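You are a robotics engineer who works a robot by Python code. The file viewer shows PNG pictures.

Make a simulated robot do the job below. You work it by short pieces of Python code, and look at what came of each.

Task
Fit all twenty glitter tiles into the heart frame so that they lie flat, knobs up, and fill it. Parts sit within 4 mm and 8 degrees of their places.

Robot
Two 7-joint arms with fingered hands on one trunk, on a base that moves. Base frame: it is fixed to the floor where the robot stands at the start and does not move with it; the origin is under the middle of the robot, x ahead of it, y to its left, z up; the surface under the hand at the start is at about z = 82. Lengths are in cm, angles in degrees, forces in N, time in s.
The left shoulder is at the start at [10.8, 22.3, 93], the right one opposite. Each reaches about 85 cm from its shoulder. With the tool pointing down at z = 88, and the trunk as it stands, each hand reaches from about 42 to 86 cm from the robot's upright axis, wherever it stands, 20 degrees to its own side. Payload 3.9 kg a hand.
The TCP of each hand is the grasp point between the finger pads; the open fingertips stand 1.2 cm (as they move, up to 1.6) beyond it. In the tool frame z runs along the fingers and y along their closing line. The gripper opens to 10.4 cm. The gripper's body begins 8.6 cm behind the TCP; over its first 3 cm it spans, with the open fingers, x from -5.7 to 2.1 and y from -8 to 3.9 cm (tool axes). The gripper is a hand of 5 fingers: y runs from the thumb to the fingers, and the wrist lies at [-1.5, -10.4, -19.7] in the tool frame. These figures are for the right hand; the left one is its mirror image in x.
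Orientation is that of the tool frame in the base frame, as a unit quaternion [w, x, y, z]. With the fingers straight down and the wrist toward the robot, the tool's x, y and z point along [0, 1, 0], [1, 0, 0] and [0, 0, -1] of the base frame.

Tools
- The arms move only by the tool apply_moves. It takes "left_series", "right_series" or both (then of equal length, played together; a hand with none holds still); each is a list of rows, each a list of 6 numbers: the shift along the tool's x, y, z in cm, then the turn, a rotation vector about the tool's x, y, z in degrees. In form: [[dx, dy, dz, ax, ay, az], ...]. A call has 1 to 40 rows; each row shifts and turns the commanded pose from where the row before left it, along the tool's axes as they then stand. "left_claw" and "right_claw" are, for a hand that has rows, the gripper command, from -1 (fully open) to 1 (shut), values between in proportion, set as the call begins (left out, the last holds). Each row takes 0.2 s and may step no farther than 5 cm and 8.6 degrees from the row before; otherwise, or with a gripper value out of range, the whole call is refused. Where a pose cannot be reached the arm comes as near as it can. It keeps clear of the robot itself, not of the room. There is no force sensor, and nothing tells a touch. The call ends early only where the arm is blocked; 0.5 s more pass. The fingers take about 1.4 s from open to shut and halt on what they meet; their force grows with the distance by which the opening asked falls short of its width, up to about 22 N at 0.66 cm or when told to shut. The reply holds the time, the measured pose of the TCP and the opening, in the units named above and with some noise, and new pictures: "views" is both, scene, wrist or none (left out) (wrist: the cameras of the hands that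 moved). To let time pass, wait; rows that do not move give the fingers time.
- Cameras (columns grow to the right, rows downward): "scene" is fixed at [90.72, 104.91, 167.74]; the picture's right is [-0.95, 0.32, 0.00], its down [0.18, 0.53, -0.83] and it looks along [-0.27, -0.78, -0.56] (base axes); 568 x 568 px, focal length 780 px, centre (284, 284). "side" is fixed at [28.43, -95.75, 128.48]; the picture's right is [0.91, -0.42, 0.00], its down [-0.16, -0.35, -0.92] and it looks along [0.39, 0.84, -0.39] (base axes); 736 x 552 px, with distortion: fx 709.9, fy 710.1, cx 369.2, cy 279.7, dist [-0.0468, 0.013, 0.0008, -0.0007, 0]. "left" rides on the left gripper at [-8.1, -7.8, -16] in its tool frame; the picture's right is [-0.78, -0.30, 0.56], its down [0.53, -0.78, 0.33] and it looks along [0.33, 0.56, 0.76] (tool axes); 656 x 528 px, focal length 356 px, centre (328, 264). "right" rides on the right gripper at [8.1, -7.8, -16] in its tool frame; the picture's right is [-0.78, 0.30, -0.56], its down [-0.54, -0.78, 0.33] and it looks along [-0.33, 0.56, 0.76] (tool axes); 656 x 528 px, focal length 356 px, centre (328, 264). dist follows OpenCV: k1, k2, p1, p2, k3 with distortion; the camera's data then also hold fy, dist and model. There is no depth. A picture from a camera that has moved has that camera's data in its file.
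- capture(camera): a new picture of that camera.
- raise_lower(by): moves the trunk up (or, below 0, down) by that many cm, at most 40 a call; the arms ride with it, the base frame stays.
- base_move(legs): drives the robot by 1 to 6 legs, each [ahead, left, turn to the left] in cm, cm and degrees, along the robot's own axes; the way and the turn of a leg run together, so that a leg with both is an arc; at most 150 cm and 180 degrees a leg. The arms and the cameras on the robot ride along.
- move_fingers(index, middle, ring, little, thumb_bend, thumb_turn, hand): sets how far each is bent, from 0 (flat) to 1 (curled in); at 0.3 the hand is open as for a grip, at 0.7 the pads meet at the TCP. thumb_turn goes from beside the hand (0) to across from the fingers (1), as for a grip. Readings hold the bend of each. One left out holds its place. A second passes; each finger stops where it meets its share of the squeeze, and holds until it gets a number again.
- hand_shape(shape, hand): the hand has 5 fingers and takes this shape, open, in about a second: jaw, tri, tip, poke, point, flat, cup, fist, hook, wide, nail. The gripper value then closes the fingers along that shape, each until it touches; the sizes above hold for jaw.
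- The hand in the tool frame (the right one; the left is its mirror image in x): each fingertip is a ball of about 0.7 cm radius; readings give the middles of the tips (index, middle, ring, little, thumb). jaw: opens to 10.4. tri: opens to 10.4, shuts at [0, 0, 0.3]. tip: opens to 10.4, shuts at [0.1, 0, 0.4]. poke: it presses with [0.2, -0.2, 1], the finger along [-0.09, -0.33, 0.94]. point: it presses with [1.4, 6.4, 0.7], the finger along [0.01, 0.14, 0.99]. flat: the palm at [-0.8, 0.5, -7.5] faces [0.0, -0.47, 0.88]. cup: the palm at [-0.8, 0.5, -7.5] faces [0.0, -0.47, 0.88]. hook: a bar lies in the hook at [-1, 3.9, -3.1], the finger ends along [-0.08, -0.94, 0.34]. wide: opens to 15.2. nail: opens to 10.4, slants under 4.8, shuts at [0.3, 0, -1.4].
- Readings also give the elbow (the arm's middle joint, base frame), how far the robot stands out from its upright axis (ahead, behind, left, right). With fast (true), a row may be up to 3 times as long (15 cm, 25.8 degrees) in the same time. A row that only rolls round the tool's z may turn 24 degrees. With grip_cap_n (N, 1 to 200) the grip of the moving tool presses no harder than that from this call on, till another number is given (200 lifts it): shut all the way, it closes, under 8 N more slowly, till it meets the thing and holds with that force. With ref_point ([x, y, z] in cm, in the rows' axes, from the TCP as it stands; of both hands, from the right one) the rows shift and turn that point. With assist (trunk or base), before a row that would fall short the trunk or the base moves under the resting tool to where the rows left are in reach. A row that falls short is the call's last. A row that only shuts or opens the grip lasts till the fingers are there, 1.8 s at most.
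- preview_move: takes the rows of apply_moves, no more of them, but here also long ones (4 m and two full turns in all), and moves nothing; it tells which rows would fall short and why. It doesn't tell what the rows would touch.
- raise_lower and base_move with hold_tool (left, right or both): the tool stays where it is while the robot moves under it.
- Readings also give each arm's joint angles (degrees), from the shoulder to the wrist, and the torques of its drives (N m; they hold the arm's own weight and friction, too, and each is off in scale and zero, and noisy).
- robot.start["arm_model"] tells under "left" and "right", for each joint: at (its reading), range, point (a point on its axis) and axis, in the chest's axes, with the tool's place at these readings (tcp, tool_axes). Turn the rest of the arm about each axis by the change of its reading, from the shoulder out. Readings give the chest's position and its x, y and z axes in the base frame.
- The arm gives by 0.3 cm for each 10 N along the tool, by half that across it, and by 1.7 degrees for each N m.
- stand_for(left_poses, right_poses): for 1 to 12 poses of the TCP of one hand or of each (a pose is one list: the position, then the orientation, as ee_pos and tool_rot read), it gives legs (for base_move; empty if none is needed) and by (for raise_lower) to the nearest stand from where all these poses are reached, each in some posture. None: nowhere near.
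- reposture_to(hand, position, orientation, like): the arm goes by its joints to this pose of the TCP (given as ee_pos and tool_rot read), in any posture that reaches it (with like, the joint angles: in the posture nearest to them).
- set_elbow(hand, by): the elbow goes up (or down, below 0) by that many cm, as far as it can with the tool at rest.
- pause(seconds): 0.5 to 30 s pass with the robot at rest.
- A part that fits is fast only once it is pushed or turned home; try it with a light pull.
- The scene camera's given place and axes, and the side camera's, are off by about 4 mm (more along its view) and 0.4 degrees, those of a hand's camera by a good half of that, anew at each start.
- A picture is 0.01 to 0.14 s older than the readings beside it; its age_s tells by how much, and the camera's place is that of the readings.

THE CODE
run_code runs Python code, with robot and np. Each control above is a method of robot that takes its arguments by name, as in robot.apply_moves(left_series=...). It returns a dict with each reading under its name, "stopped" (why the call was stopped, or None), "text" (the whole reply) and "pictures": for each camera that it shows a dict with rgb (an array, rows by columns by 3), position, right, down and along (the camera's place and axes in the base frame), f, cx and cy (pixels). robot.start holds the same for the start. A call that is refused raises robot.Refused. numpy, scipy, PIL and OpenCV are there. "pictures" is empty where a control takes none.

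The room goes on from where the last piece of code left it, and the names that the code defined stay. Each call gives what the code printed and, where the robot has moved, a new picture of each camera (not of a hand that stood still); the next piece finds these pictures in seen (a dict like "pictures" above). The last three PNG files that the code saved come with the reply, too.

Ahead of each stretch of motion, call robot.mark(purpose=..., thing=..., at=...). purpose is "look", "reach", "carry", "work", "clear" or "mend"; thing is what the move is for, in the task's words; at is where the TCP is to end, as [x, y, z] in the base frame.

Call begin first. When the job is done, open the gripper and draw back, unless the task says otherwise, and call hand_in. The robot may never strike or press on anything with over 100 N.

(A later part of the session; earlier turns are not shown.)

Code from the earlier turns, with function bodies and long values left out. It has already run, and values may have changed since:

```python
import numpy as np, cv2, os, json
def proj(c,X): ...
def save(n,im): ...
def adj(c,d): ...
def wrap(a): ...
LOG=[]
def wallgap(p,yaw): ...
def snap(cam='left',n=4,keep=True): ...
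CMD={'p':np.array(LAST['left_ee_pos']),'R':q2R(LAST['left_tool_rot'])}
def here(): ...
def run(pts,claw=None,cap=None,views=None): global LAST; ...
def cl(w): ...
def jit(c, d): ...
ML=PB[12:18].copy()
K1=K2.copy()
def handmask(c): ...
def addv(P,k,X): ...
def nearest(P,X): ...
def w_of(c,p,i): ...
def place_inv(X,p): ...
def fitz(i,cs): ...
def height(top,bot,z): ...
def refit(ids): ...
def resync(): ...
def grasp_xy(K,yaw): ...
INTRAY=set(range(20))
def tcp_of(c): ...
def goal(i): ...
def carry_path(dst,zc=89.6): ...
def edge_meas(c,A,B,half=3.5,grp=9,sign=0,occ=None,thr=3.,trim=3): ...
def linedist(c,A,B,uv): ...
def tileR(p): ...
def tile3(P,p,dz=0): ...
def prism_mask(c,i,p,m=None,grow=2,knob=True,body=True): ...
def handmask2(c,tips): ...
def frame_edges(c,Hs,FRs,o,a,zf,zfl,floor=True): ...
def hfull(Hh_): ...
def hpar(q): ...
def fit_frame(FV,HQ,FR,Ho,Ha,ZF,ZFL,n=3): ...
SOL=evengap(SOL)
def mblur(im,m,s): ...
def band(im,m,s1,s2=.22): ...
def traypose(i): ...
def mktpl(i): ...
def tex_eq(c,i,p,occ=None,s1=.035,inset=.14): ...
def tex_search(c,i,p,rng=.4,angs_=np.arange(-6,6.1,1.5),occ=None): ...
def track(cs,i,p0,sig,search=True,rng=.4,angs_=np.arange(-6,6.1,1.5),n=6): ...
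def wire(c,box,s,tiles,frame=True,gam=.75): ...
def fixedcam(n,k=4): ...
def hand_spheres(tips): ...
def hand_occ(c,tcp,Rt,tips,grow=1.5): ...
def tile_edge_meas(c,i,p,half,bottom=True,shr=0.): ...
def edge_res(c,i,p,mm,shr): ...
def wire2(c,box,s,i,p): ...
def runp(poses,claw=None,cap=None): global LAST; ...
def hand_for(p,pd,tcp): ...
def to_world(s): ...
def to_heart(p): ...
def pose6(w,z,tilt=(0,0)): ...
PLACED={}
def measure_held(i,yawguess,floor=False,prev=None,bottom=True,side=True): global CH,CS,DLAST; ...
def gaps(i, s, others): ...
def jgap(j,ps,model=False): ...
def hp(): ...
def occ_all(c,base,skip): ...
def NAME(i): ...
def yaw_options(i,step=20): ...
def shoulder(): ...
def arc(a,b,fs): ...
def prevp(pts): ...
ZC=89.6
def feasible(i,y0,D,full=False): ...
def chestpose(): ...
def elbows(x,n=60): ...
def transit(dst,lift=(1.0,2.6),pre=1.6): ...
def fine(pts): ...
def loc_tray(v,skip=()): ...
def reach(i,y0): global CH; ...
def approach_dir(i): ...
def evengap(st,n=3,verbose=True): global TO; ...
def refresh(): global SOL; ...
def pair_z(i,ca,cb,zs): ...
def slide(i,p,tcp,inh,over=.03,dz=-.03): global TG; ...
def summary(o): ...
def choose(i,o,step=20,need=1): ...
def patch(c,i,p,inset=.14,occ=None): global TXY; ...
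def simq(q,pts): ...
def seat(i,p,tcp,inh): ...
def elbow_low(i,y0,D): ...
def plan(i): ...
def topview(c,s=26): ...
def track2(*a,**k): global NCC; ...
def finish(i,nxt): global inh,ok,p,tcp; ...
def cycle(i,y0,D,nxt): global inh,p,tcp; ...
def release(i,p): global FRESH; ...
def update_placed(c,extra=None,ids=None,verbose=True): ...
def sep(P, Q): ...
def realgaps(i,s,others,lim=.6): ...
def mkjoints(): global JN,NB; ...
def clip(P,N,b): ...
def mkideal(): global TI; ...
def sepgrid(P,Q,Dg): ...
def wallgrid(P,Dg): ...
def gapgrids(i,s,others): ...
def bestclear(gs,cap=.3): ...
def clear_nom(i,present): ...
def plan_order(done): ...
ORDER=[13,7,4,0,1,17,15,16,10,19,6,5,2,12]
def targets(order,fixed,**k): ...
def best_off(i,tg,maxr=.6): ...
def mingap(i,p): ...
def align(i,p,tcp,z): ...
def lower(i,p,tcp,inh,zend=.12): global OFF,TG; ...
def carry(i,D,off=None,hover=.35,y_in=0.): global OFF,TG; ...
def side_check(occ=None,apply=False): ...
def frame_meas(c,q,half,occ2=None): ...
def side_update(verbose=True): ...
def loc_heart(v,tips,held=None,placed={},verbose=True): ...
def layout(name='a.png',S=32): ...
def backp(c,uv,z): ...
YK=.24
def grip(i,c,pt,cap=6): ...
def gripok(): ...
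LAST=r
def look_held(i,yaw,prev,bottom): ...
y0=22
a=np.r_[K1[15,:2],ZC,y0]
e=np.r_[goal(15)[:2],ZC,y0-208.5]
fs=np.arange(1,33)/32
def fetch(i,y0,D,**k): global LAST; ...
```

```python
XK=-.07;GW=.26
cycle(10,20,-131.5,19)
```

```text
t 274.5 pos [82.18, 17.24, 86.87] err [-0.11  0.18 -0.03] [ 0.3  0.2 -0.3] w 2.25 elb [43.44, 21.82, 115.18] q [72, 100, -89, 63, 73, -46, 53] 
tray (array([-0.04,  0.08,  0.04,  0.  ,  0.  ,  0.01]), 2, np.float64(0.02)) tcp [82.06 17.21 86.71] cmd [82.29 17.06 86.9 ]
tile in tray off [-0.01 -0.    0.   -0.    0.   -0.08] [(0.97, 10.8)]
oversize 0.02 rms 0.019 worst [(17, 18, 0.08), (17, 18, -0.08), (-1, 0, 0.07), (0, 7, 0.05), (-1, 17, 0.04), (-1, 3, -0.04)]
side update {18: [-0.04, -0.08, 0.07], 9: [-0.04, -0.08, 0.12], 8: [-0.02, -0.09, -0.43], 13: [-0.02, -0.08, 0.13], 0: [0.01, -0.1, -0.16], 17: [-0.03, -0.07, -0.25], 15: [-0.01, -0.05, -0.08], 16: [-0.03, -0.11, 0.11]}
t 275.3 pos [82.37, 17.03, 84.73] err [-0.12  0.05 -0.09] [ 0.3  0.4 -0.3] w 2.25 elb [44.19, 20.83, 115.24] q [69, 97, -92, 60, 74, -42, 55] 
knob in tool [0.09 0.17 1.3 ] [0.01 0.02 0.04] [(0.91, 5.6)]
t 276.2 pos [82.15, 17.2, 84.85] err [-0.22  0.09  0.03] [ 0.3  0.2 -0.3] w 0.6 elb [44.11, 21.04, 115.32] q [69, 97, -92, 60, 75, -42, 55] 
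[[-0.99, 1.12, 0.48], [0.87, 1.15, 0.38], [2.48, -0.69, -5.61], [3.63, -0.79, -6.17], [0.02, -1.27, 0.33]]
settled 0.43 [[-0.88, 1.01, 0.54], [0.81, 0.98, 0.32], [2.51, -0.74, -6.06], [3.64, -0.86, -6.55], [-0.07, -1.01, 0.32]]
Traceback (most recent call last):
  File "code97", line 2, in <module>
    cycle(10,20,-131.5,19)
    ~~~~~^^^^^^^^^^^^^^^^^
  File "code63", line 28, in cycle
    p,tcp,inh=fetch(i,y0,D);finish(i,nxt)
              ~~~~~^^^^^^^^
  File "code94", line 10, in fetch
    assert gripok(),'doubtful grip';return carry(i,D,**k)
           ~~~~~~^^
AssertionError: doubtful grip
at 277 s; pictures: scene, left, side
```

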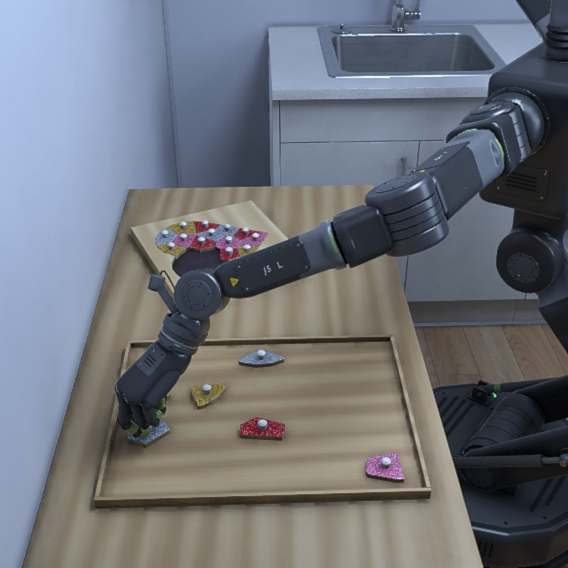

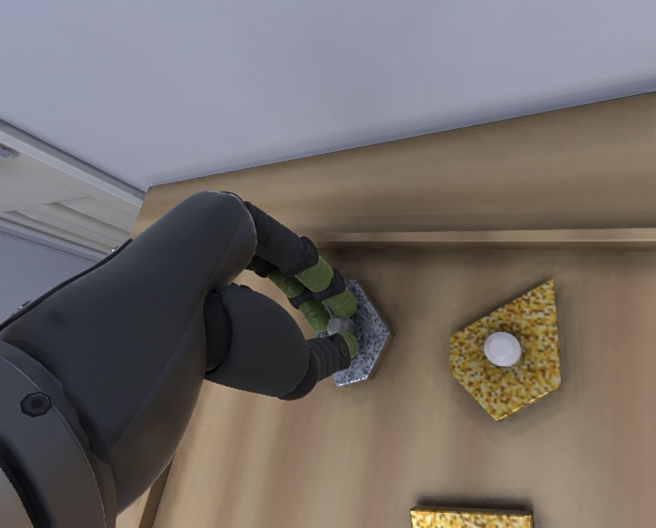

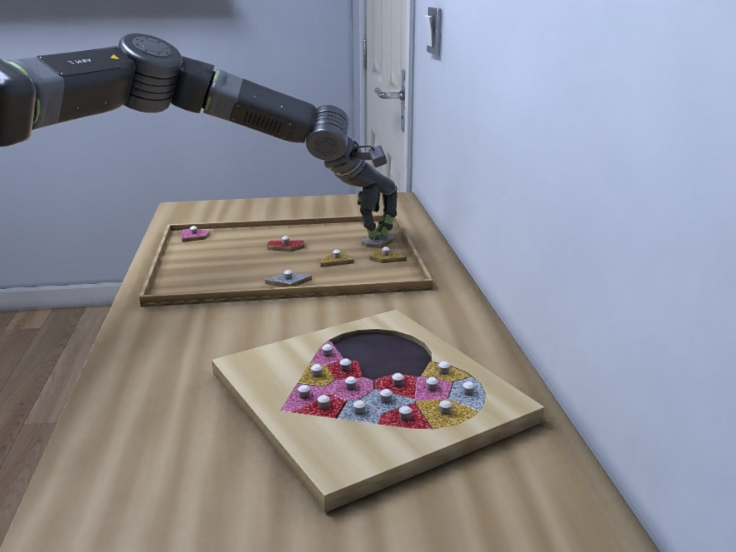

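```python
v=snap(n=4);INTRAY.add(10);c2,info=loc_tray(v,skip=(10,));INTRAY.discard(10);print(info);tcp,Rt=tcp_of(c2);print(tcp.round(2),CMD['p'].round(2))
q,sd,inf,sc=track([c2],10,np.r_[tcp+Rt@[0,.15,1.3],0,0,0],[.2,.2,.2,1,1,3],True,.4,np.arange(-6,6.1,1.5));print(q.round(2),sd.round(2),((q[:3]-tcp)@Rt).round(2),inf)
im=wire(c2,(280,265,410,395),8,{10:q},False);save('a.png',im)
s2=fixedcam('side',6);u=proj(s2,q[:3]).astype(int);save('b.png',wire(s2,(u[0]-30,u[1]-35,u[0]+30,u[1]+20),14,{10:q},False))
```

```text
(array([-0.02,  0.06,  0.  , -0.  ,  0.  , -0.  ]), 1, np.float64(0.01))
[82.23 17.26 84.75] [82.37 17.11 84.82]
[82.29 17.18 83.4  -0.08  0.08  0.52] [0.01 0.03 0.04 0.46 0.42 0.23] [-0.1   0.02  1.35] [(0.91, 5.2)]
at 277 s; pictures: a.png, b.png
```

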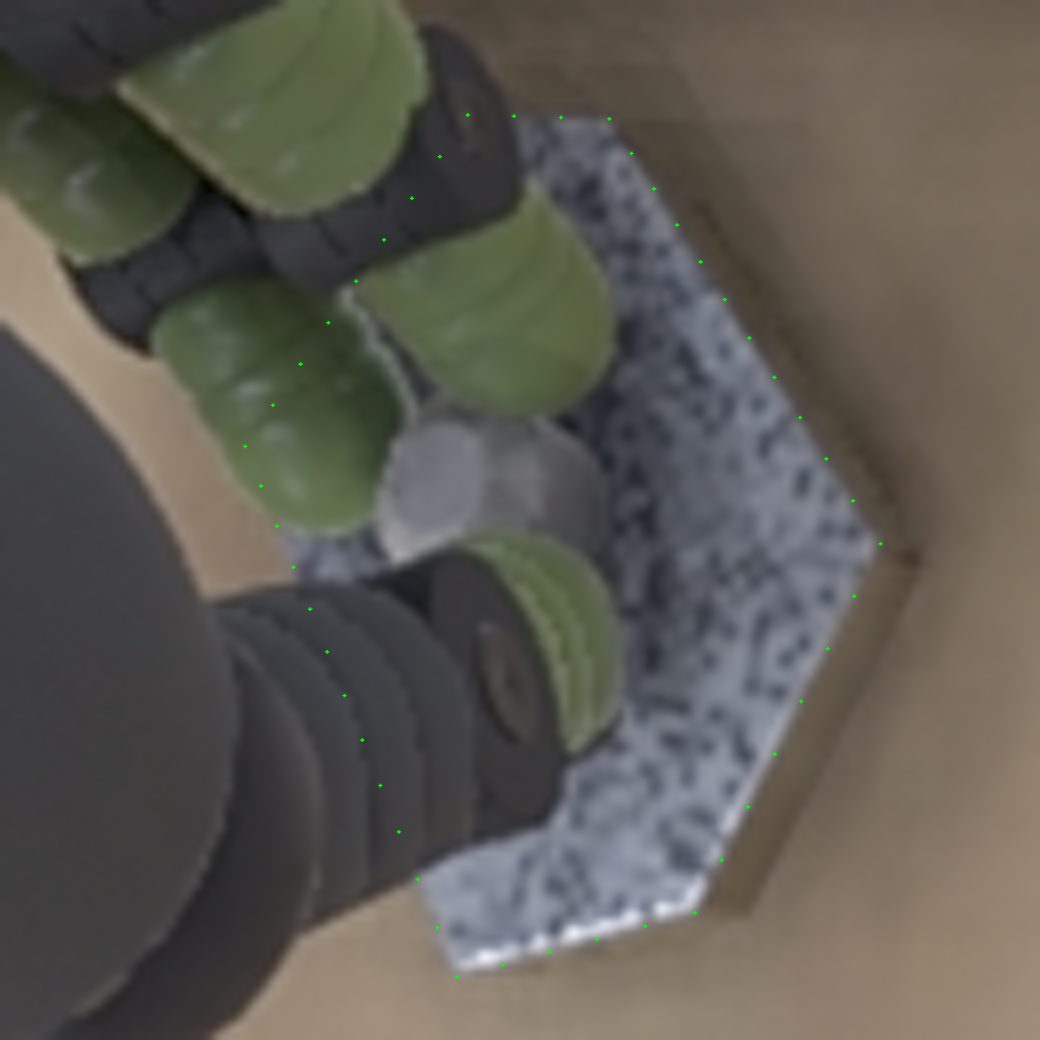

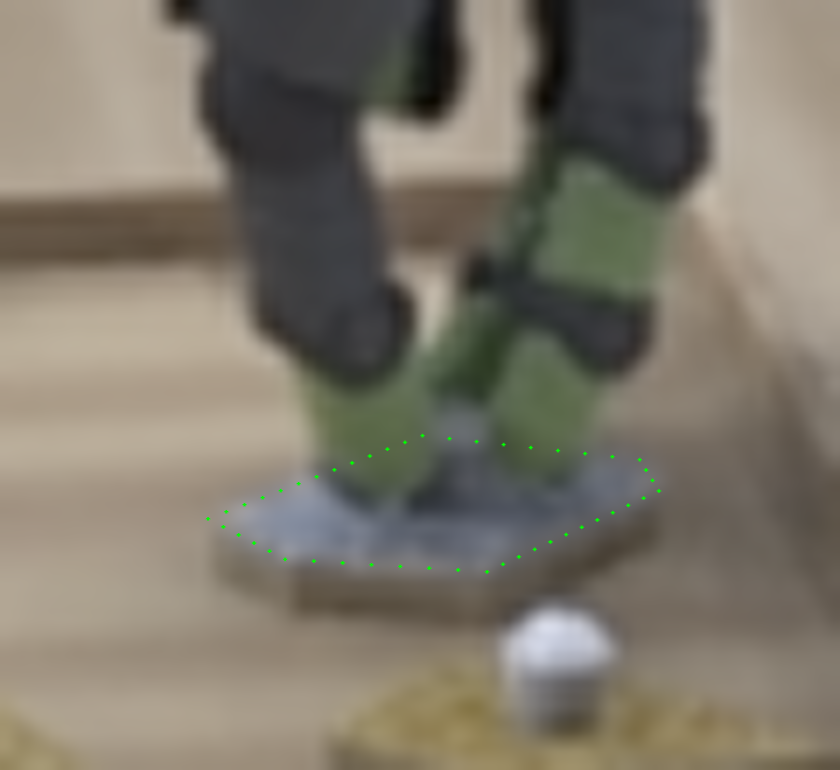

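```python
ZK=1.14
k=(q[:3]-tcp)@Rt;e=here();e[:3]+=Rt@(k-[XK,YK,ZK]);print(e.round(2))
robot.mark(purpose='mend',thing=NAME(10),at=[*map(float,e[:3])])
run([here(),e,e],claw=cl(1.5))
v=snap(n=3);c2=adj(v,ML);c2['occ']=handmask2(c2,LAST['left_fingertips']);tcp,Rt=tcp_of(c2)
q2,sd,inf,sc=track([c2],10,np.r_[tcp+Rt@[XK,YK,ZK],0,0,0],[.2,.2,.2,.1,.1,2],True,.4,[0]);k=(q2[:3]-tcp)@Rt;print('knob in tool',k.round(2),inf)
assert k[2]<1.27 and abs(k[0]-XK)<.2 and .08<k[1]<.45
r=run([e],claw=cl(GW),cap=6);print(r['left_fingertips'])
def grip(i,c,pt,cap=6):
    tcp,Rt=tcp_of(c);y=CMD['yaw'];want=np.r_[pt[:2]-Rt[:2,:2]@[XK,YK],pt[2]+ZK];e=np.r_[CMD['p']+want-tcp,y]
    run([e+[0,0,1.,0],e+[0,0,.3,0],e])
    v=snap(n=2);c2=adj(v,ML);c2['occ']=handmask2(c2,LAST['left_fingertips']);c2['ks']=c.get('ks',1.);tcp,Rt=tcp_of(c2)
    q0=np.r_[tcp+Rt@[XK,YK,ZK],0,0,pt[5]];q,sd,inf,sc=track([c2],i,q0,[.2,.2,.1,.1,.1,.3],True,.4,[0]);k=(q[:3]-tcp)@Rt;print('knob in tool',k.round(2),sd[:3].round(2),inf)
    rows=[e]
    if inf and inf[0][0]>.7 and (abs(k[0]-XK)>.13 or k[1]<.12 or k[1]>.45 or k[2]>1.26):
        e=e+np.r_[Rt@((k-[XK,YK,min(ZK,k[2])])*[.7,.8,1]),0];rows=[e,e,e,e]
    r=run(rows,claw=cl(GW),cap=cap);print(r['left_fingertips']);INTRAY.discard(i)
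```

```text
[82.18 17.   84.61 20.  ]
t 278.4 pos [82.02, 17.14, 84.68] err [-0.16  0.14  0.07] [ 0.3  0.2 -0.3] w 1.41 elb [43.88, 20.78, 115.74] q [68, 97, -93, 61, 74, -42, 56] 
knob in tool [-0.05  0.23  1.12] [(0.89, 4.6)]
t 279.6 pos [82.0, 17.11, 84.64] err [-0.18  0.11  0.03] [ 0.3  0.2 -0.3] w 0.72 elb [43.88, 20.78, 115.74] q [68, 97, -93, 61, 74, -41, 56] 
[[-0.9, 1.05, 0.4], [0.91, 1.14, 0.47], [2.46, -0.74, -5.96], [3.66, -0.74, -6.73], [-0.02, -1.03, 0.26]]
at 280 s; pictures: scene, side
```

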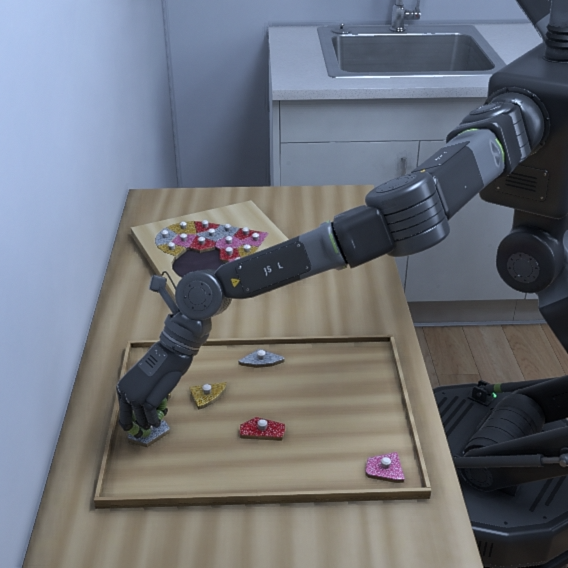

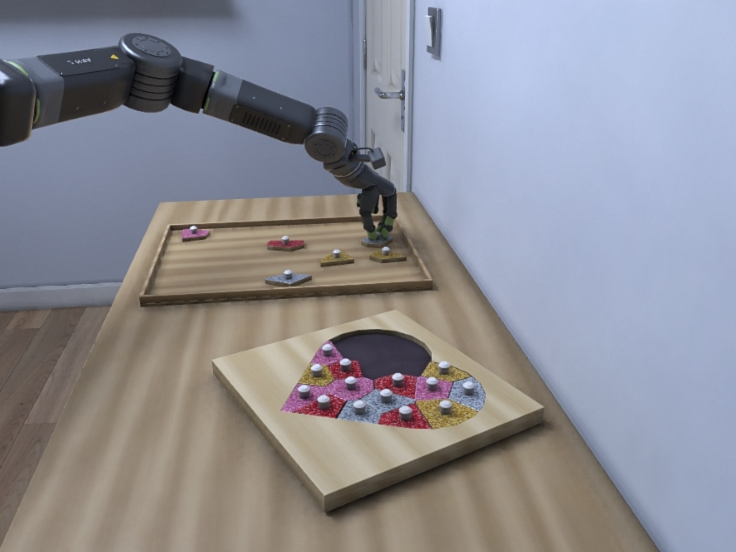

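```python
assert gripok()
p,tcp,inh=carry(10,-131.5);finish(10,19)
```

```text
t 285.3 pos [61.51, -26.51, 86.73] err [-0.12  0.21  0.04] [ 0.   0.1 -0. ] w 0.65 elb [49.85, 7.24, 111.17] q [74, 70, -78, 74, 118, -62, -63] 
[[-0.9, 0.98, 0.38], [0.91, 1.14, 0.47]] goal shift [-0.2  -0.09 -0.8 ] off [0.29 0.14] 0.27
cam [-0.06 -0.14  0.03  0.02 -0.13  0.1 ] sd [0.012 0.005 0.01 ] 118 9
tile 10 [  61.42  -26.95   85.66   -1.27    1.56 -134.28    0.01] sd [0.01 0.02 0.02 0.32 0.38 0.2 ] search 0.87 [(0.97, 3.9), (27, 0.17), (4, 0.28)]
in hand [-0.02  0.18  1.08] tcp [ 61.51 -26.78  86.74] cmd [ 61.63 -26.72  86.69]
seen [18, 9, 8, 3, 11, 13, 17, 15, 16] moved {18: ([0.03, 0.04, -0.0], (0.95, 10.6)), 8: ([0.02, 0.04, 0.47], (0.97, 8.6)), 3: ([0.01, 0.04, -0.05], (0.94, 4.6)), 11: ([0.01, 0.04, -0.09], (0.96, 5.8)), 13: ([0.02, 0.05, -0.04], (0.98, 14.5)), 17: ([0.02, 0.05, 0.34], (0.93, 10.0)), 15: ([-0.0, 0.04, 0.19], (0.94, 9.5)), 16: ([0.02, 0.08, -0.04], (0.98, 9.4))}
vs target [ 0.24  0.01 -2.06] z 1.27 tilt [-1.3  1.6] {1: [0.1, 0.24], 16: [0.35, 0.24], 13: [0.28, 0.27]}
off [0.29 0.14] clear 0.27
t 286.5 pos [61.35, -26.36, 85.55] err [-0.29  0.24  0.  ] [-0.2  0.   0. ] w 0.7 
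cam [ 0.09 -0.29  0.17 -0.12 -0.02 -0.01] sd [0.008 0.004 0.008] 124 9
tile 10 [  61.38  -26.7    84.45    0.39   -1.18 -129.2     0.01] sd [0.01 0.02 0.03 0.32 0.35 0.18] search 0.92 [(0.96, 3.9), (13, 0.12), (1, 0.44)]
in hand [-0.05  0.15  1.01] tcp [ 61.45 -26.59  85.47] cmd [ 61.64 -26.6   85.55]
seen [18, 9, 8, 3, 11, 13, 17, 15, 16] moved {3: ([0.0, 0.05, 0.14], (0.94, 5.1))}
vs target [0.23 0.26 3.05] z 0.06 tilt [ 0.4 -1.2] {1: [0.45, 0.31], 16: [0.1, 0.34], 13: [0.37, 0.47]}
t 287.4 pos [61.2, -26.64, 85.57] err [-0.23  0.26  0.12] [-0.3  0.2 -0. ] w 0.71 
cam [-0.06 -0.23  0.05 -0.03  0.05  0.05] sd [0.008 0.004 0.008] 119 9
tile 10 [  61.1   -26.92   84.43    0.26   -0.54 -132.23    0.02] sd [0.01 0.02 0.03 0.31 0.34 0.17] search 0.93 [(0.96, 3.9), (16, 0.16), (1, 1.08)]
in hand [-0.06  0.12  0.97] tcp [ 61.19 -26.84  85.4 ] cmd [ 61.43 -26.9   85.45]
seen [18, 9, 8, 3, 11, 13, 17, 15, 16] moved {9: ([-0.02, 0.02, 0.61], (0.98, 8.8))}
vs target [-0.07  0.07  0.06] z 0.04 tilt [ 0.3 -0.5] {1: [0.2, 0.22], 16: [-0.01, 0.02], 13: [0.02, 0.05]}
seated True
t 289.0 pos [61.25, -26.63, 85.58] err [-0.18  0.27  0.13] [-0.4  0.3 -0. ] w 2.68 
cam [-0.05 -0.22  0.04 -0.01  0.06  0.03] sd [0.008 0.004 0.008] 117 9
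free fit [  61.11  -26.94   84.4     0.21   -0.28 -132.37] [0.01 0.02 0.03 0.27 0.26 0.11] [(0.95, 6.6)]
seen [18, 9, 8, 3, 11, 13, 1, 17, 15, 16, 10] moved {1: ([0.02, 0.09, -0.04], (0.97, 2.3))}
vs goal [-0.26 -0.05 -1.02] {1: [0.07, 0.1], 16: [0.01, 0.03], 13: [0.01, 0.03]}
D -104.3 ok at [-20, 0, 20, 40, 60, 80, 100, 120, 140, 160, 180] wall [-80, -60, -40]
elbow {(-104, -20): 103, (-104, 0): 112, (-104, 20): 112, (-104, 40): 112, (-104, 60): 107, (-104, 80): 110, (-104, 100): 109, (-104, 120): 109, (-104, 140): 109, (-104, 160): 112, (-104, 180): 112} yaw now -113
at 289 s; pictures: scene, left, side, a.png
```

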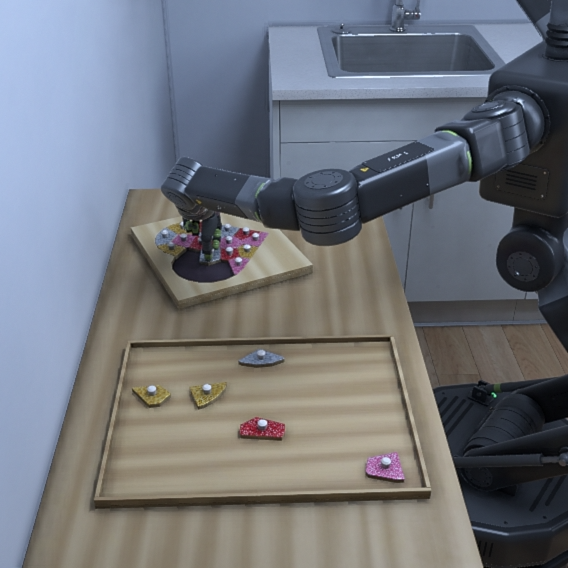

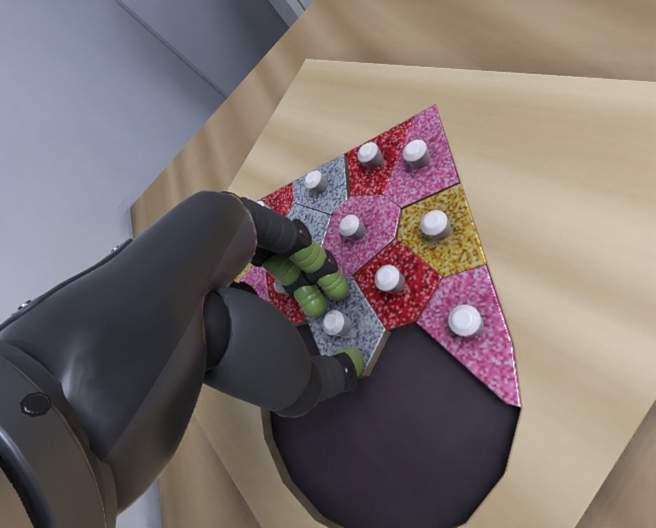

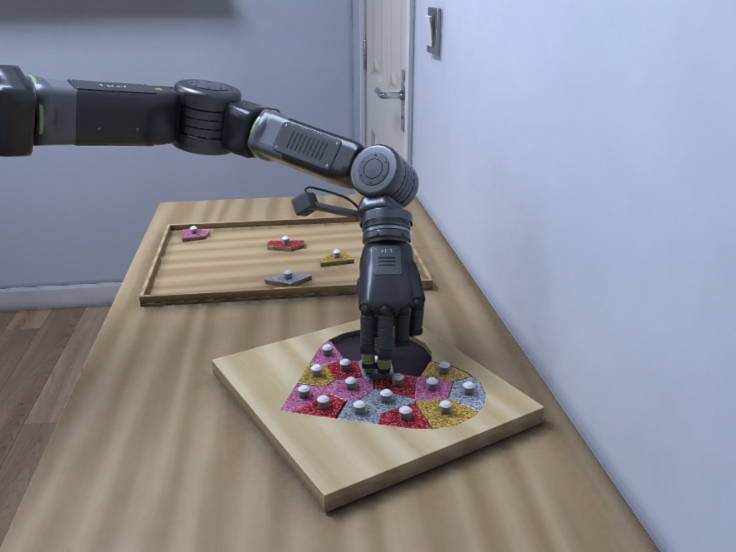

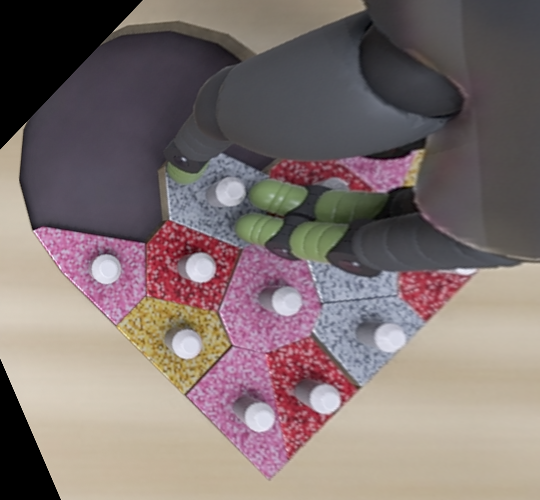

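```python
def posture(i,y0,D):
    g=goal(i);a=here();a[2]=ZC;b=np.r_[K1[i,:2],ZC,y0];e=np.r_[g[:2],ZC,y0+D];fs=np.arange(1,17)/16;q=np.array(LAST['left_joint angles']);Q=[q]
    for x in arc(a,b,fs)+[np.r_[b[:2],84.6,y0],b]+arc(b,e,fs)+[np.r_[e[:2],85.5,e[3]]]:
        q=simq(q,[x])[0];Q.append(q)
    Q=np.array(Q);print(y0,'pick',Q[17].round().astype(int).tolist(),'place',Q[-1].round().astype(int).tolist(),'travel',np.abs(np.diff(Q,axis=0)).sum(0).round().astype(int).tolist(),'min|J6|',np.abs(Q[:,5]).min().round())
for y0 in (0,20,40,60,80,100): posture(19,y0,-104.3)
tg=layout();print({j:wrap(q-SOL[j]).round(2).tolist() for j,q in tg.items()})
o=hp()
for j in [j for j in ORDER if j not in PLACED]: print(j,gaps(j,tg[j],{**o,**tg}))
```

```text
0 pick [64, 146, -122, 100, 163, -7, -55] place [-65, 123, 31, 66, 163, -43, -80] travel [168, 132, 210, 97, 117, 110, 145] min|J6| 7.0
20 pick [54, 142, -122, 107, 4, -10, 127] place [-57, 127, 15, 75, -4, 26, 109] travel [154, 111, 181, 74, 127, 103, 219] min|J6| 0.0
40 pick [58, 142, -117, 111, 37, -29, 110] place [-56, 121, 24, 85, 112, -17, 1] travel [165, 121, 181, 73, 156, 86, 284] min|J6| 17.0
60 pick [65, 141, -113, 111, 48, -49, 114] place [58, 69, -61, 91, 56, -55, 38] travel [56, 163, 91, 68, 95, 67, 258] min|J6| 40.0
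80 pick [78, 139, -110, 108, 54, -71, 119] place [73, 68, -81, 93, 48, -63, 68] travel [27, 157, 65, 60, 94, 77, 241] min|J6| 42.0
100 pick [79, 134, -109, 102, 63, -82, 132] place [75, 62, -82, 91, 44, -78, 87] travel [28, 151, 61, 63, 105, 90, 247] min|J6| 43.0
{19: [-0.03, -0.1, -0.95], 6: [-0.02, -0.17, -0.63], 5: [-0.15, -0.04, 0.32], 2: [-0.17, 0.01, -0.31], 12: [-0.0, -0.0, -0.49]}
19 {-1: [0.03, 0.05], 0: [0.04, 0.03], 4: [0.19, 0.2], 1: [0.03, 0.06], 6: [0.03, 0.06], 10: [0.34, 0.33], 12: [0.21, 0.21]}
6 {-1: [0.03, 0.04, 0.07, 0.1, 0.11, 0.14, 0.16, 0.17], 12: [0.22, 0.21], 19: [0.03, 0.06]}
5 {2: [0.16, 0.11], 16: [0.03, 0.07], 10: [0.07, 0.13], 12: [0.21, 0.25], 15: [0.05, 0.03]}
2 {-1: [0.22, 0.23, 0.16, 0.18, 0.1, 0.11, 0.03, 0.04], 15: [0.04, 0.03], 5: [0.16, 0.11], 12: [0.18, 0.2]}
12 {-1: [0.1, 0.11, 0.09, 0.11], 6: [0.22, 0.21], 2: [0.18, 0.2], 5: [0.21, 0.25], 10: [0.32, 0.3], 19: [0.21, 0.21]}
at 289 s; pictures: a.png
```

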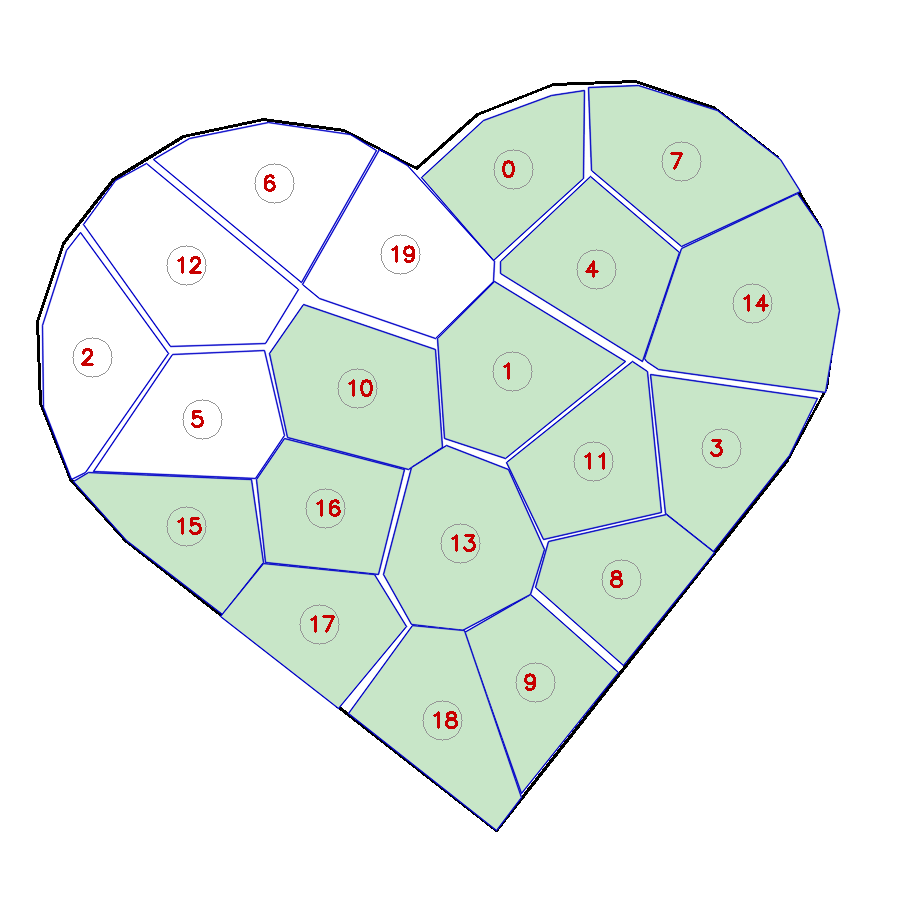

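```python
cycle(19,80,-104.3,6)
```

```text
t 295.9 pos [51.36, 35.32, 86.85] err [-0.25  0.21 -0.05] [-0.1  0.5 -0.1] w 2.31 elb [21.96, 33.01, 120.23] q [79, 143, -106, 110, 56, -75, 115] 
tray (array([-0.31,  0.09,  0.05,  0.  ,  0.  ,  0.  ]), 1, np.float64(0.02)) tcp [51.12 35.44 86.89] cmd [51.61 35.11 86.9 ]
tile in tray off [-0.03  0.01 -0.   -0.02 -0.01 -0.03] [(0.95, 11.3)]
oversize 0.02 rms 0.019 worst [(17, 18, 0.08), (17, 18, -0.08), (-1, 0, 0.07), (0, 7, 0.05), (-1, 17, 0.04), (-1, 3, -0.04)]
side update {18: [-0.05, -0.08, 0.1], 9: [-0.05, -0.07, -0.12], 8: [-0.03, -0.09, -0.34], 3: [-0.02, -0.1, 0.03], 11: [-0.03, -0.09, 0.04], 13: [-0.03, -0.08, 0.11], 1: [-0.02, -0.09, 0.02], 17: [-0.05, -0.08, -0.24], 15: [-0.03, -0.06, -0.02], 16: [-0.05, -0.11, 0.13], 10: [-0.01, -0.07, -0.17]}
t 296.8 pos [51.89, 35.08, 84.69] err [-0.11  0.27  0.13] [-0.1  0.5  0. ] w 2.31 elb [23.44, 33.44, 119.35] q [81, 140, -110, 109, 54, -74, 117] 
knob in tool [-0.01  0.28  1.13] [0.01 0.02 0.03] [(0.91, 7.5)]
t 298.4 pos [51.9, 35.1, 84.66] err [-0.1   0.29  0.1 ] [-0.1  0.5 -0.1] w 0.7 elb [23.44, 33.44, 119.35] q [81, 140, -110, 108, 54, -74, 117] 
[[-0.91, 0.9, 0.38], [0.85, 0.86, 0.47], [2.51, -0.7, -6.04], [3.55, -0.85, -6.65], [-0.08, -1.2, 0.34]]
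t 303.8 pos [65.19, -27.45, 86.63] err [-0.21  0.29 -0.06] [-0.2  0.   0.1] w 0.55 elb [49.95, 8.31, 111.57] q [76, 70, -83, 96, 49, -63, 67] 
[[-0.91, 0.9, 0.38], [0.95, 1.0, 0.4]] goal shift [-0.06 -0.13 -1.14] off [0.14 0.53] 0.21
cam [-0.02 -0.08 -0.04  0.   -0.04  0.1 ] sd [0.01  0.009 0.009] 80 12
tile 19 [  65.32  -27.6    85.42   -0.36   -0.31 -103.47   -0.01] sd [0.02 0.01 0.04 0.6  0.43 0.25] search 0.84 [(0.92, 4.8), (25, 0.32), (3, 0.22)]
in hand [-0.04  0.09  1.17] tcp [ 65.26 -27.53  86.59] cmd [ 65.4  -27.74  86.69]
seen [18, 9, 8, 3, 11, 14, 13, 7, 4, 0, 1, 17, 16, 10] moved {}
vs target [0.13 0.72 1.97] z 1.03 tilt [-0.4 -0.3] {-1: [0.4, 0.39], 0: [0.55, 0.44], 4: [0.87, 0.86], 1: [0.65, 0.61], 10: [0.19, 0.04]}
off [0.12 0.46] clear 0.21
t 304.4 pos [65.34, -27.75, 86.63] err [-0.1   0.21  0.  ] [0.1 0.1 0.2] w 0.55 
cam [-0.01 -0.04  0.01  0.11 -0.03  0.01] sd [0.009 0.009 0.009] 80 12
tile 19 [  65.33  -27.82   85.4     0.56    0.15 -104.92   -0.01] sd [0.02 0.01 0.03 0.52 0.41 0.23] search 0.87 [(0.92, 4.8), (25, 0.39), (4, 0.11)]
in hand [-0.05  0.08  1.15] tcp [ 65.29 -27.76  86.55] cmd [ 65.44 -27.96  86.63]
seen [18, 9, 8, 3, 11, 14, 13, 7, 4, 0, 1, 17, 16, 10] moved {}
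vs target [0.1  0.46 0.26] z 1.01 tilt [0.6 0.2] {-1: [0.24, 0.25], 0: [0.34, 0.33], 4: [0.65, 0.66], 1: [0.46, 0.48], 10: [0.22, 0.18]}
t 305.5 pos [65.36, -27.65, 85.85] err [-0.09  0.3   0.11] [-0.   0.2  0.2] w 0.55 
cam [ 0.11 -0.08 -0.04  0.13  0.01 -0.01] sd [0.01  0.009 0.009] 82 11
tile 19 [  65.45  -27.86   84.49   -0.05   -0.38 -105.44   -0.01] sd [0.02 0.01 0.04 0.54 0.51 0.24] search 0.87 [(0.92, 4.8), (11, 0.19)]
in hand [-0.04  0.08  1.15] tcp [ 65.4  -27.78  85.64] cmd [ 65.45 -27.95  85.74]
seen [18, 9, 8, 3, 11, 14, 13, 7, 4, 0, 1, 17, 16, 10] moved {}
vs target [ 0.22  0.41 -0.26] z 0.1 tilt [-0.1 -0.4] {-1: [0.09, 0.12], 0: [0.21, 0.23], 4: [0.62, 0.63], 1: [0.51, 0.55], 10: [0.33, 0.33]}
t 306.2 pos [65.07, -28.12, 85.54] err [-0.21  0.28 -0.07] [ 0.1 -0.1  0.1] w 0.55 
cam [ 0.07 -0.08  0.03  0.04 -0.01  0.01] sd [0.009 0.008 0.009] 71 12
tile 19 [  65.22  -28.29   84.39    0.14   -0.37 -104.89    0.01] sd [0.03 0.01 0.04 0.55 0.52 0.25] search 0.86 [(0.92, 4.8), (11, 0.4)]
in hand [-0.04  0.08  1.15] tcp [ 65.17 -28.21  85.54] cmd [ 65.28 -28.4   85.61]
seen [18, 9, 8, 3, 11, 14, 13, 7, 4, 0, 1, 16, 10] moved {}
vs target [-0.06 -0.    0.25] z 0.0 tilt [ 0.1 -0.4] {-1: [0.12, 0.13], 0: [0.06, 0.05], 4: [0.18, 0.19], 1: [0.1, 0.1], 10: [0.26, 0.22]}
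seated True
t 307.9 pos [65.08, -28.12, 85.57] err [-0.2   0.28 -0.04] [-0.  -0.1  0.1] w 2.12 
cam [ 0.07 -0.08  0.03  0.02 -0.01  0.03] sd [0.009 0.008 0.009] 69 12
free fit [  65.14  -28.29   84.36    0.09   -0.15 -104.77] [0.03 0.01 0.04 0.31 0.35 0.13] [(0.92, 7.2)]
seen [18, 9, 8, 3, 11, 14, 13, 7, 4, 0, 1, 16, 10, 19] moved {19: ([-0.1, 0.0, 0.09], (0.92, 7.2))}
vs goal [-0.2  -0.07 -0.5 ] {-1: [0.2, 0.21], 0: [0.13, 0.11], 4: [0.16, 0.17], 1: [0.06, 0.05], 10: [0.17, 0.12]}
D -121.1 ok at [0, 20, 40, 60, 80, 100, 120, 140] wall [-60, -40, -20]
D 238.9 ok at [] wall [-140]
elbow {(-121, 0): 109, (-121, 20): 110, (-121, 40): 111, (-121, 60): 111, (-121, 80): 111, (-121, 100): 111, (-121, 120): 110, (-121, 140): 111} yaw now -27
at 308 s; pictures: scene, left, side, a.png
```

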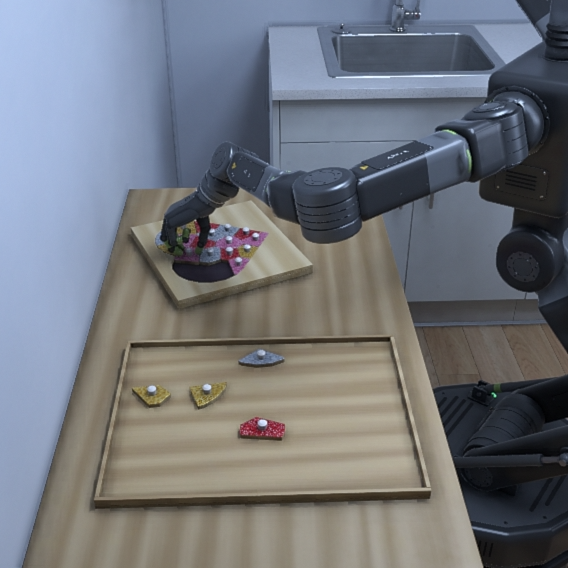

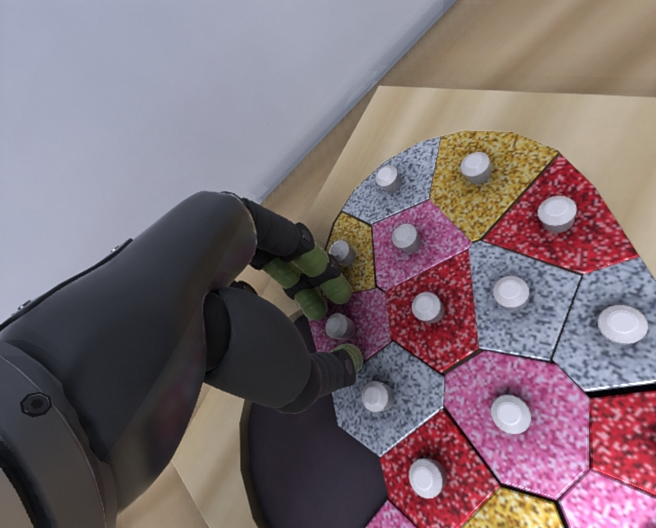

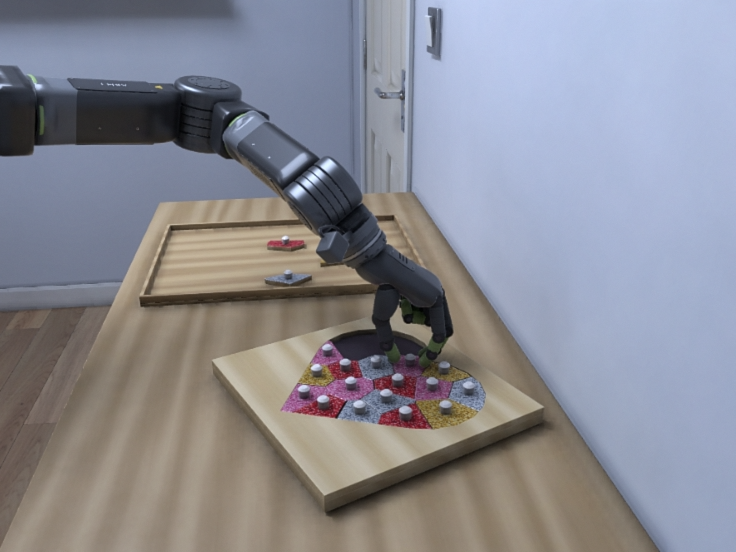

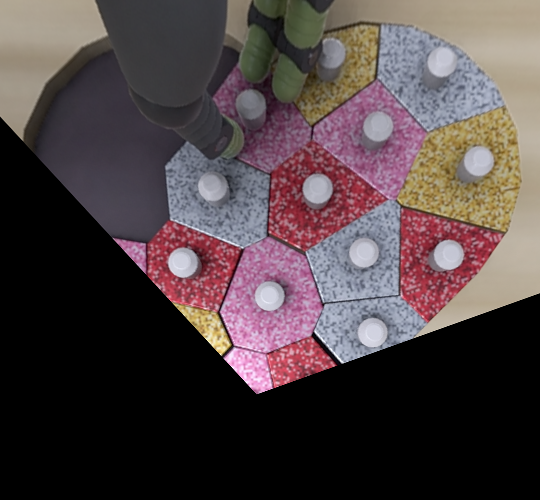

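```python
print(feasible(6,70,-121.1));posture(6,70,-121.1)
cycle(6,70,-121.1,5)
```

```text
ok
70 pick [71, 95, -90, 83, 61, -86, 121] place [74, 77, -83, 88, 71, -43, 24] travel [21, 54, 21, 25, 46, 99, 155] min|J6| 43.0
t 312.6 pos [71.38, 11.84, 87.06] err [-0.28  0.3   0.16] [0.  0.  0.2] w 2.12 elb [43.82, 20.71, 115.59] q [68, 98, -83, 86, 61, -90, 119] 
tray (array([-0.06,  0.16,  0.04,  0.01,  0.02, -0.08]), 2, np.float64(0.09)) tcp [71.27 11.86 86.91] cmd [71.66 11.54 86.9 ]
tile in tray off [-0.03  0.02  0.    0.03 -0.   -0.05] [(0.95, 9.2)]
oversize 0.02 rms 0.019 worst [(17, 18, 0.08), (17, 18, -0.07), (-1, 0, 0.07), (0, 7, 0.05), (-1, 17, 0.04), (-1, 3, -0.04)]
side update {}
t 313.6 pos [71.65, 11.46, 84.67] err [-0.32  0.2   0.13] [0.  0.  0.2] w 2.11 elb [44.55, 20.1, 115.15] q [67, 96, -85, 84, 62, -86, 121] 
knob in tool [-0.07  0.34  1.08] [0.01 0.02 0.04] [(0.9, 5.8)]
t 314.9 pos [71.64, 11.47, 84.68] err [-0.33  0.21  0.14] [0.  0.  0.2] w 0.56 elb [44.55, 20.1, 115.15] q [67, 96, -85, 84, 62, -86, 121] 
[[-0.85, 0.97, 0.4], [0.87, 0.92, 0.41], [2.49, -0.77, -6.02], [3.47, -0.81, -6.56], [0.02, -1.08, 0.38]]
t 320.4 pos [66.99, -23.6, 86.61] err [-0.22  0.31 -0.08] [-0.2  0.2  0.1] w 0.59 elb [48.82, 12.66, 111.52] q [68, 79, -74, 91, 72, -45, 22] 
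[[-0.85, 0.97, 0.4], [0.87, 0.92, 0.41]] goal shift [ 0.02 -0.14 -0.96] off [-0.37  0.37] 0.28
cam [ 0.07 -0.14  0.22  0.23 -0.05  0.09] sd [0.01  0.008 0.013] 97 14
tile 6 [  67.1   -23.92   85.44   -0.32    1.66 -123.14    0.03] sd [0.02 0.01 0.03 0.42 0.39 0.2 ] search 0.9 [(0.96, 3.9), (12, 0.76), (3, 0.39)]
in hand [-0.07  0.13  1.18] tcp [ 67.08 -23.77  86.61] cmd [ 67.21 -23.91  86.69]
seen [8, 3, 11, 14, 13, 7, 4, 0, 1, 17, 15, 16, 10, 19] moved {8: ([-0.0, -0.01, 0.44], (0.96, 6.9)), 7: ([-0.02, 0.04, 0.0], (0.97, 13.8))}
vs target [-0.39  0.45 -1.11] z 1.05 tilt [-0.3  1.7] {-1: [0.63, 0.67, 0.53, 0.62, 0.37, 0.46, 0.21, 0.26], 19: [0.38, 0.25]}
off [-0.42  0.42] clear 0.27
t 321.6 pos [67.07, -23.7, 85.78] err [-0.08  0.24  0.02] [-0.2  0.5  0. ] w 0.59 
cam [ 0.06 -0.15  0.02  0.22  0.06  0.05] sd [0.009 0.007 0.011] 90 14
tile 6 [  67.15  -23.96   84.63   -0.07    0.27 -121.94    0.01] sd [0.02 0.01 0.04 0.42 0.43 0.21] search 0.92 [(0.95, 3.9), (5, 0.62), (1, 0.4)]
in hand [-0.08  0.12  1.15] tcp [ 67.11 -23.82  85.78] cmd [ 67.15 -23.94  85.76]
seen [8, 3, 11, 14, 13, 7, 4, 0, 1, 17, 15, 16, 10, 19] moved {}
vs target [-0.35  0.39  0.03] z 0.24 tilt [-0.1  0.3] {-1: [0.55, 0.56, 0.48, 0.52, 0.37, 0.41, 0.25, 0.27], 19: [0.31, 0.28]}
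t 322.2 pos [67.61, -24.08, 85.57] err [0.04 0.22 0.07] [0.1 0.  0. ] w 0.66 
cam [-0.02 -0.08  0.2   0.08  0.03  0.1 ] sd [0.01  0.008 0.011] 77 13
tile 6 [  67.55  -24.35   84.38   -1.1    -0.   -122.44    0.02] sd [0.03 0.01 0.04 0.41 0.46 0.2 ] search 0.89 [(0.95, 4.0), (5, 0.61)]
in hand [-0.11  0.09  1.1 ] tcp [ 67.55 -24.22  85.48] cmd [ 67.57 -24.3   85.5 ]
seen [8, 3, 11, 14, 13, 7, 4, 0, 1, 17, 15, 16, 10, 19] moved {}
vs target [-0.   -0.04 -0.47] z -0.01 tilt [-1.1 -0. ] {-1: [0.02, 0.04, 0.03, 0.09, 0.04, 0.1, 0.09, 0.12], 19: [0.18, 0.11]}
seated True
t 323.9 pos [67.64, -24.06, 85.62] err [0.07 0.24 0.12] [0.1 0.  0. ] w 2.18 
cam [-0.02 -0.08  0.2   0.07  0.03  0.09] sd [0.01  0.008 0.011] 77 13
free fit [  67.51  -24.31   84.44    0.13    0.09 -122.4 ] [0.03 0.01 0.04 0.31 0.34 0.15] [(0.93, 6.0)]
seen [8, 3, 11, 14, 13, 7, 4, 0, 1, 17, 15, 16, 10, 19, 6] moved {}
vs goal [ 0.02 -0.14 -1.36] {-1: [0.04, 0.06, 0.04, 0.1, 0.04, 0.1, 0.07, 0.11], 19: [0.2, 0.13]}
D -204.0 ok at [20] wall [40, 60, 80, 100, 120, 140, 160, 180]
D 156.0 ok at [] wall [-140, -100, -80, -60]
elbow {(-204, 20): 108} yaw now -51
at 324 s; pictures: scene, left, side, a.png
```

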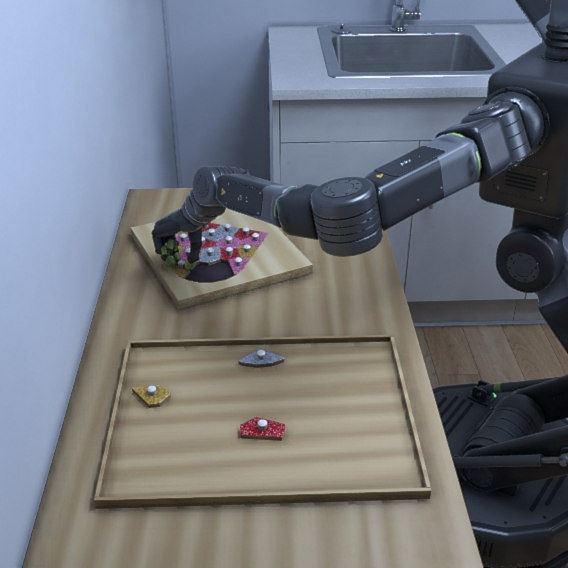

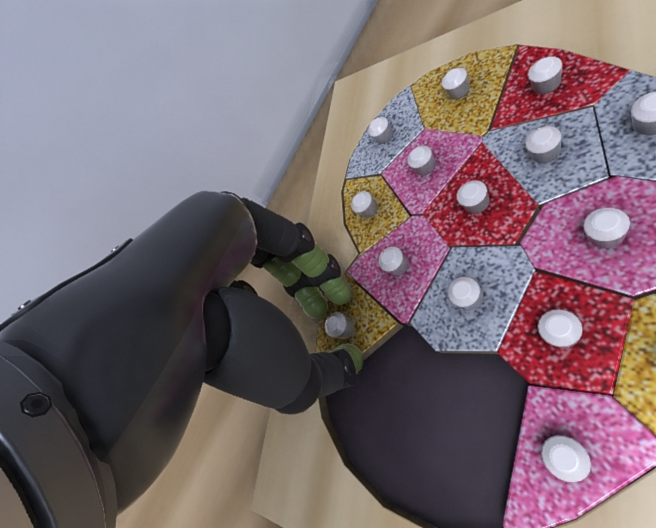

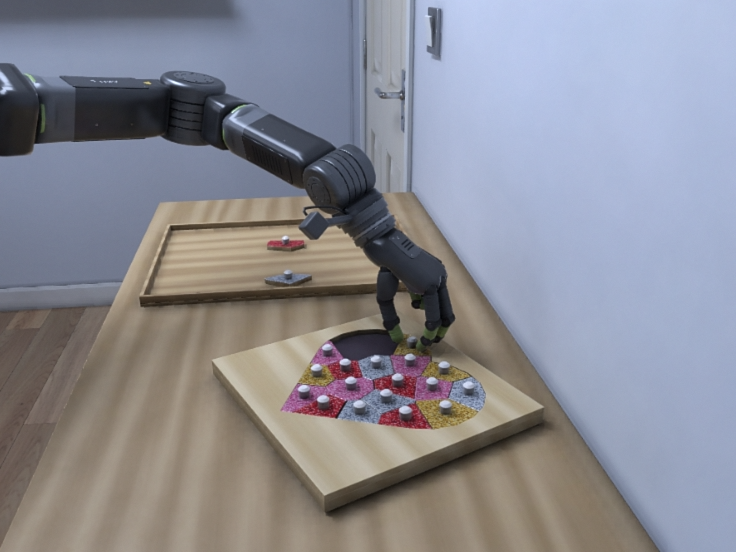

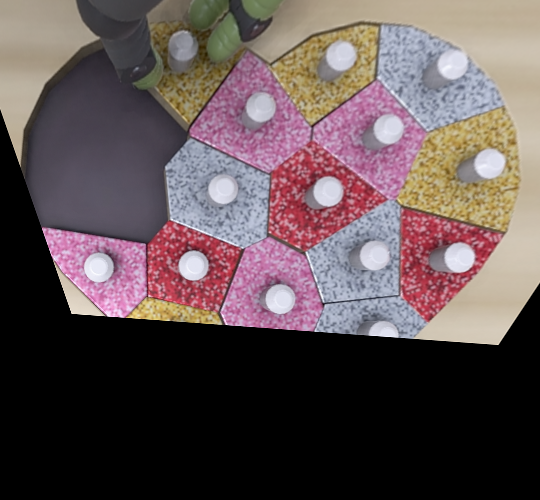

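```python
fs=np.arange(0,33)/32
def wg(i,y0,D):
    a=np.r_[K1[i,:2],ZC,y0];e=np.r_[goal(i)[:2],ZC,y0+D]
    return round(min(wallgap(x,x[3]) for x in arc(np.r_[here()[:2],ZC,here()[3]],a,fs)),1),round(min(wallgap(x,x[3]) for x in arc(a,e,fs)),1)
for y0 in (5,10,15,20,25,30): print(-204,y0,feasible(5,y0,-204),wg(5,y0,-204))
for y0 in (-120,-100,-80,-60,-50): print(156,y0,feasible(5,y0,156),wg(5,y0,156))
posture(5,15,-204)
```

```text
-204 5 ok (np.float64(5.3), np.float64(3.7))
-204 10 ok (np.float64(5.1), np.float64(3.2))
-204 15 ok (np.float64(4.9), np.float64(2.7))
-204 20 ok (np.float64(4.7), np.float64(2.1))
-204 25 wall-way (np.float64(4.5), np.float64(1.6))
-204 30 wall-way (np.float64(4.2), np.float64(1.1))
156 -120 row 9, 10, 11, 12, 13, 14, 15 (row 9: the arm is stretched; short by 1.8 cm and 3.0 degrees; another p (np.float64(2.9), np.float64(2.2))
156 -100 wall-way (np.float64(5.6), np.float64(1.1))
156 -80 wall-way (np.float64(5.2), np.float64(1.1))
156 -60 wall-way (np.float64(4.6), np.float64(1.9))
156 -50 ok (np.float64(4.6), np.float64(2.5))
15 pick [62, 96, -84, 73, 64, -46, 67] place [78, 51, -79, 47, 109, -110, -135] travel [35, 76, 36, 50, 78, 108, 244] min|J6| 44.0
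at 324 s; pictures: scene, side
```

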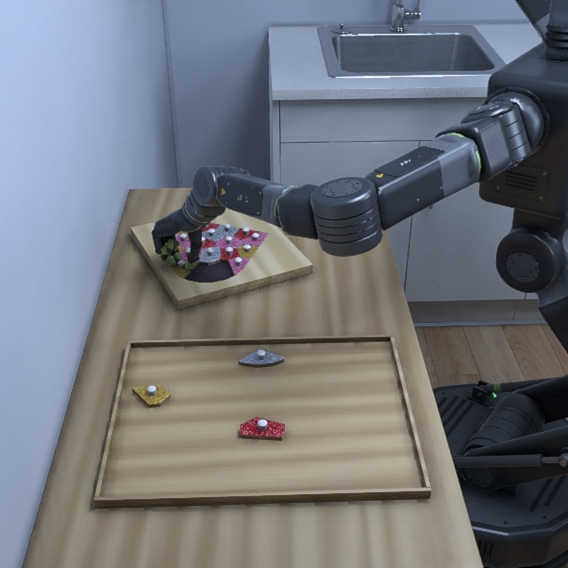

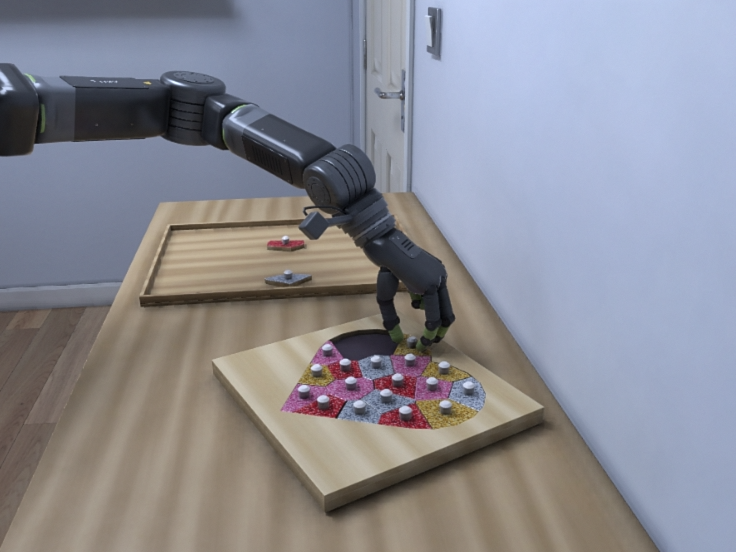

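```python
for y0 in (-55,-50,-47): posture(5,y0,156);print(feasible(5,y0,156),wg(5,y0,156))
posture(5,18,-204)
```

```text
-55 pick [64, 89, -91, 39, 151, -53, -71] place [105, 42, -135, 65, 110, -99, 171] travel [75, 86, 108, 108, 247, 144, 339] min|J6| 41.0
ok (np.float64(4.6), np.float64(2.2))
-50 pick [67, 92, -93, 45, 148, -48, -64] place [109, 38, -146, 62, 121, -95, 171] travel [81, 89, 128, 99, 251, 141, 325] min|J6| 41.0
ok (np.float64(4.6), np.float64(2.5))
-47 pick [68, 93, -94, 47, 145, -45, -59] place [108, 37, -146, 59, 123, -96, 171] travel [80, 90, 129, 95, 249, 136, 316] min|J6| 40.0
ok (np.float64(4.7), np.float64(2.6))
18 pick [62, 96, -83, 73, 63, -48, 70] place [76, 52, -75, 47, 108, -110, -132] travel [34, 74, 33, 49, 80, 111, 247] min|J6| 44.0
at 324 s; pictures: scene, side
```

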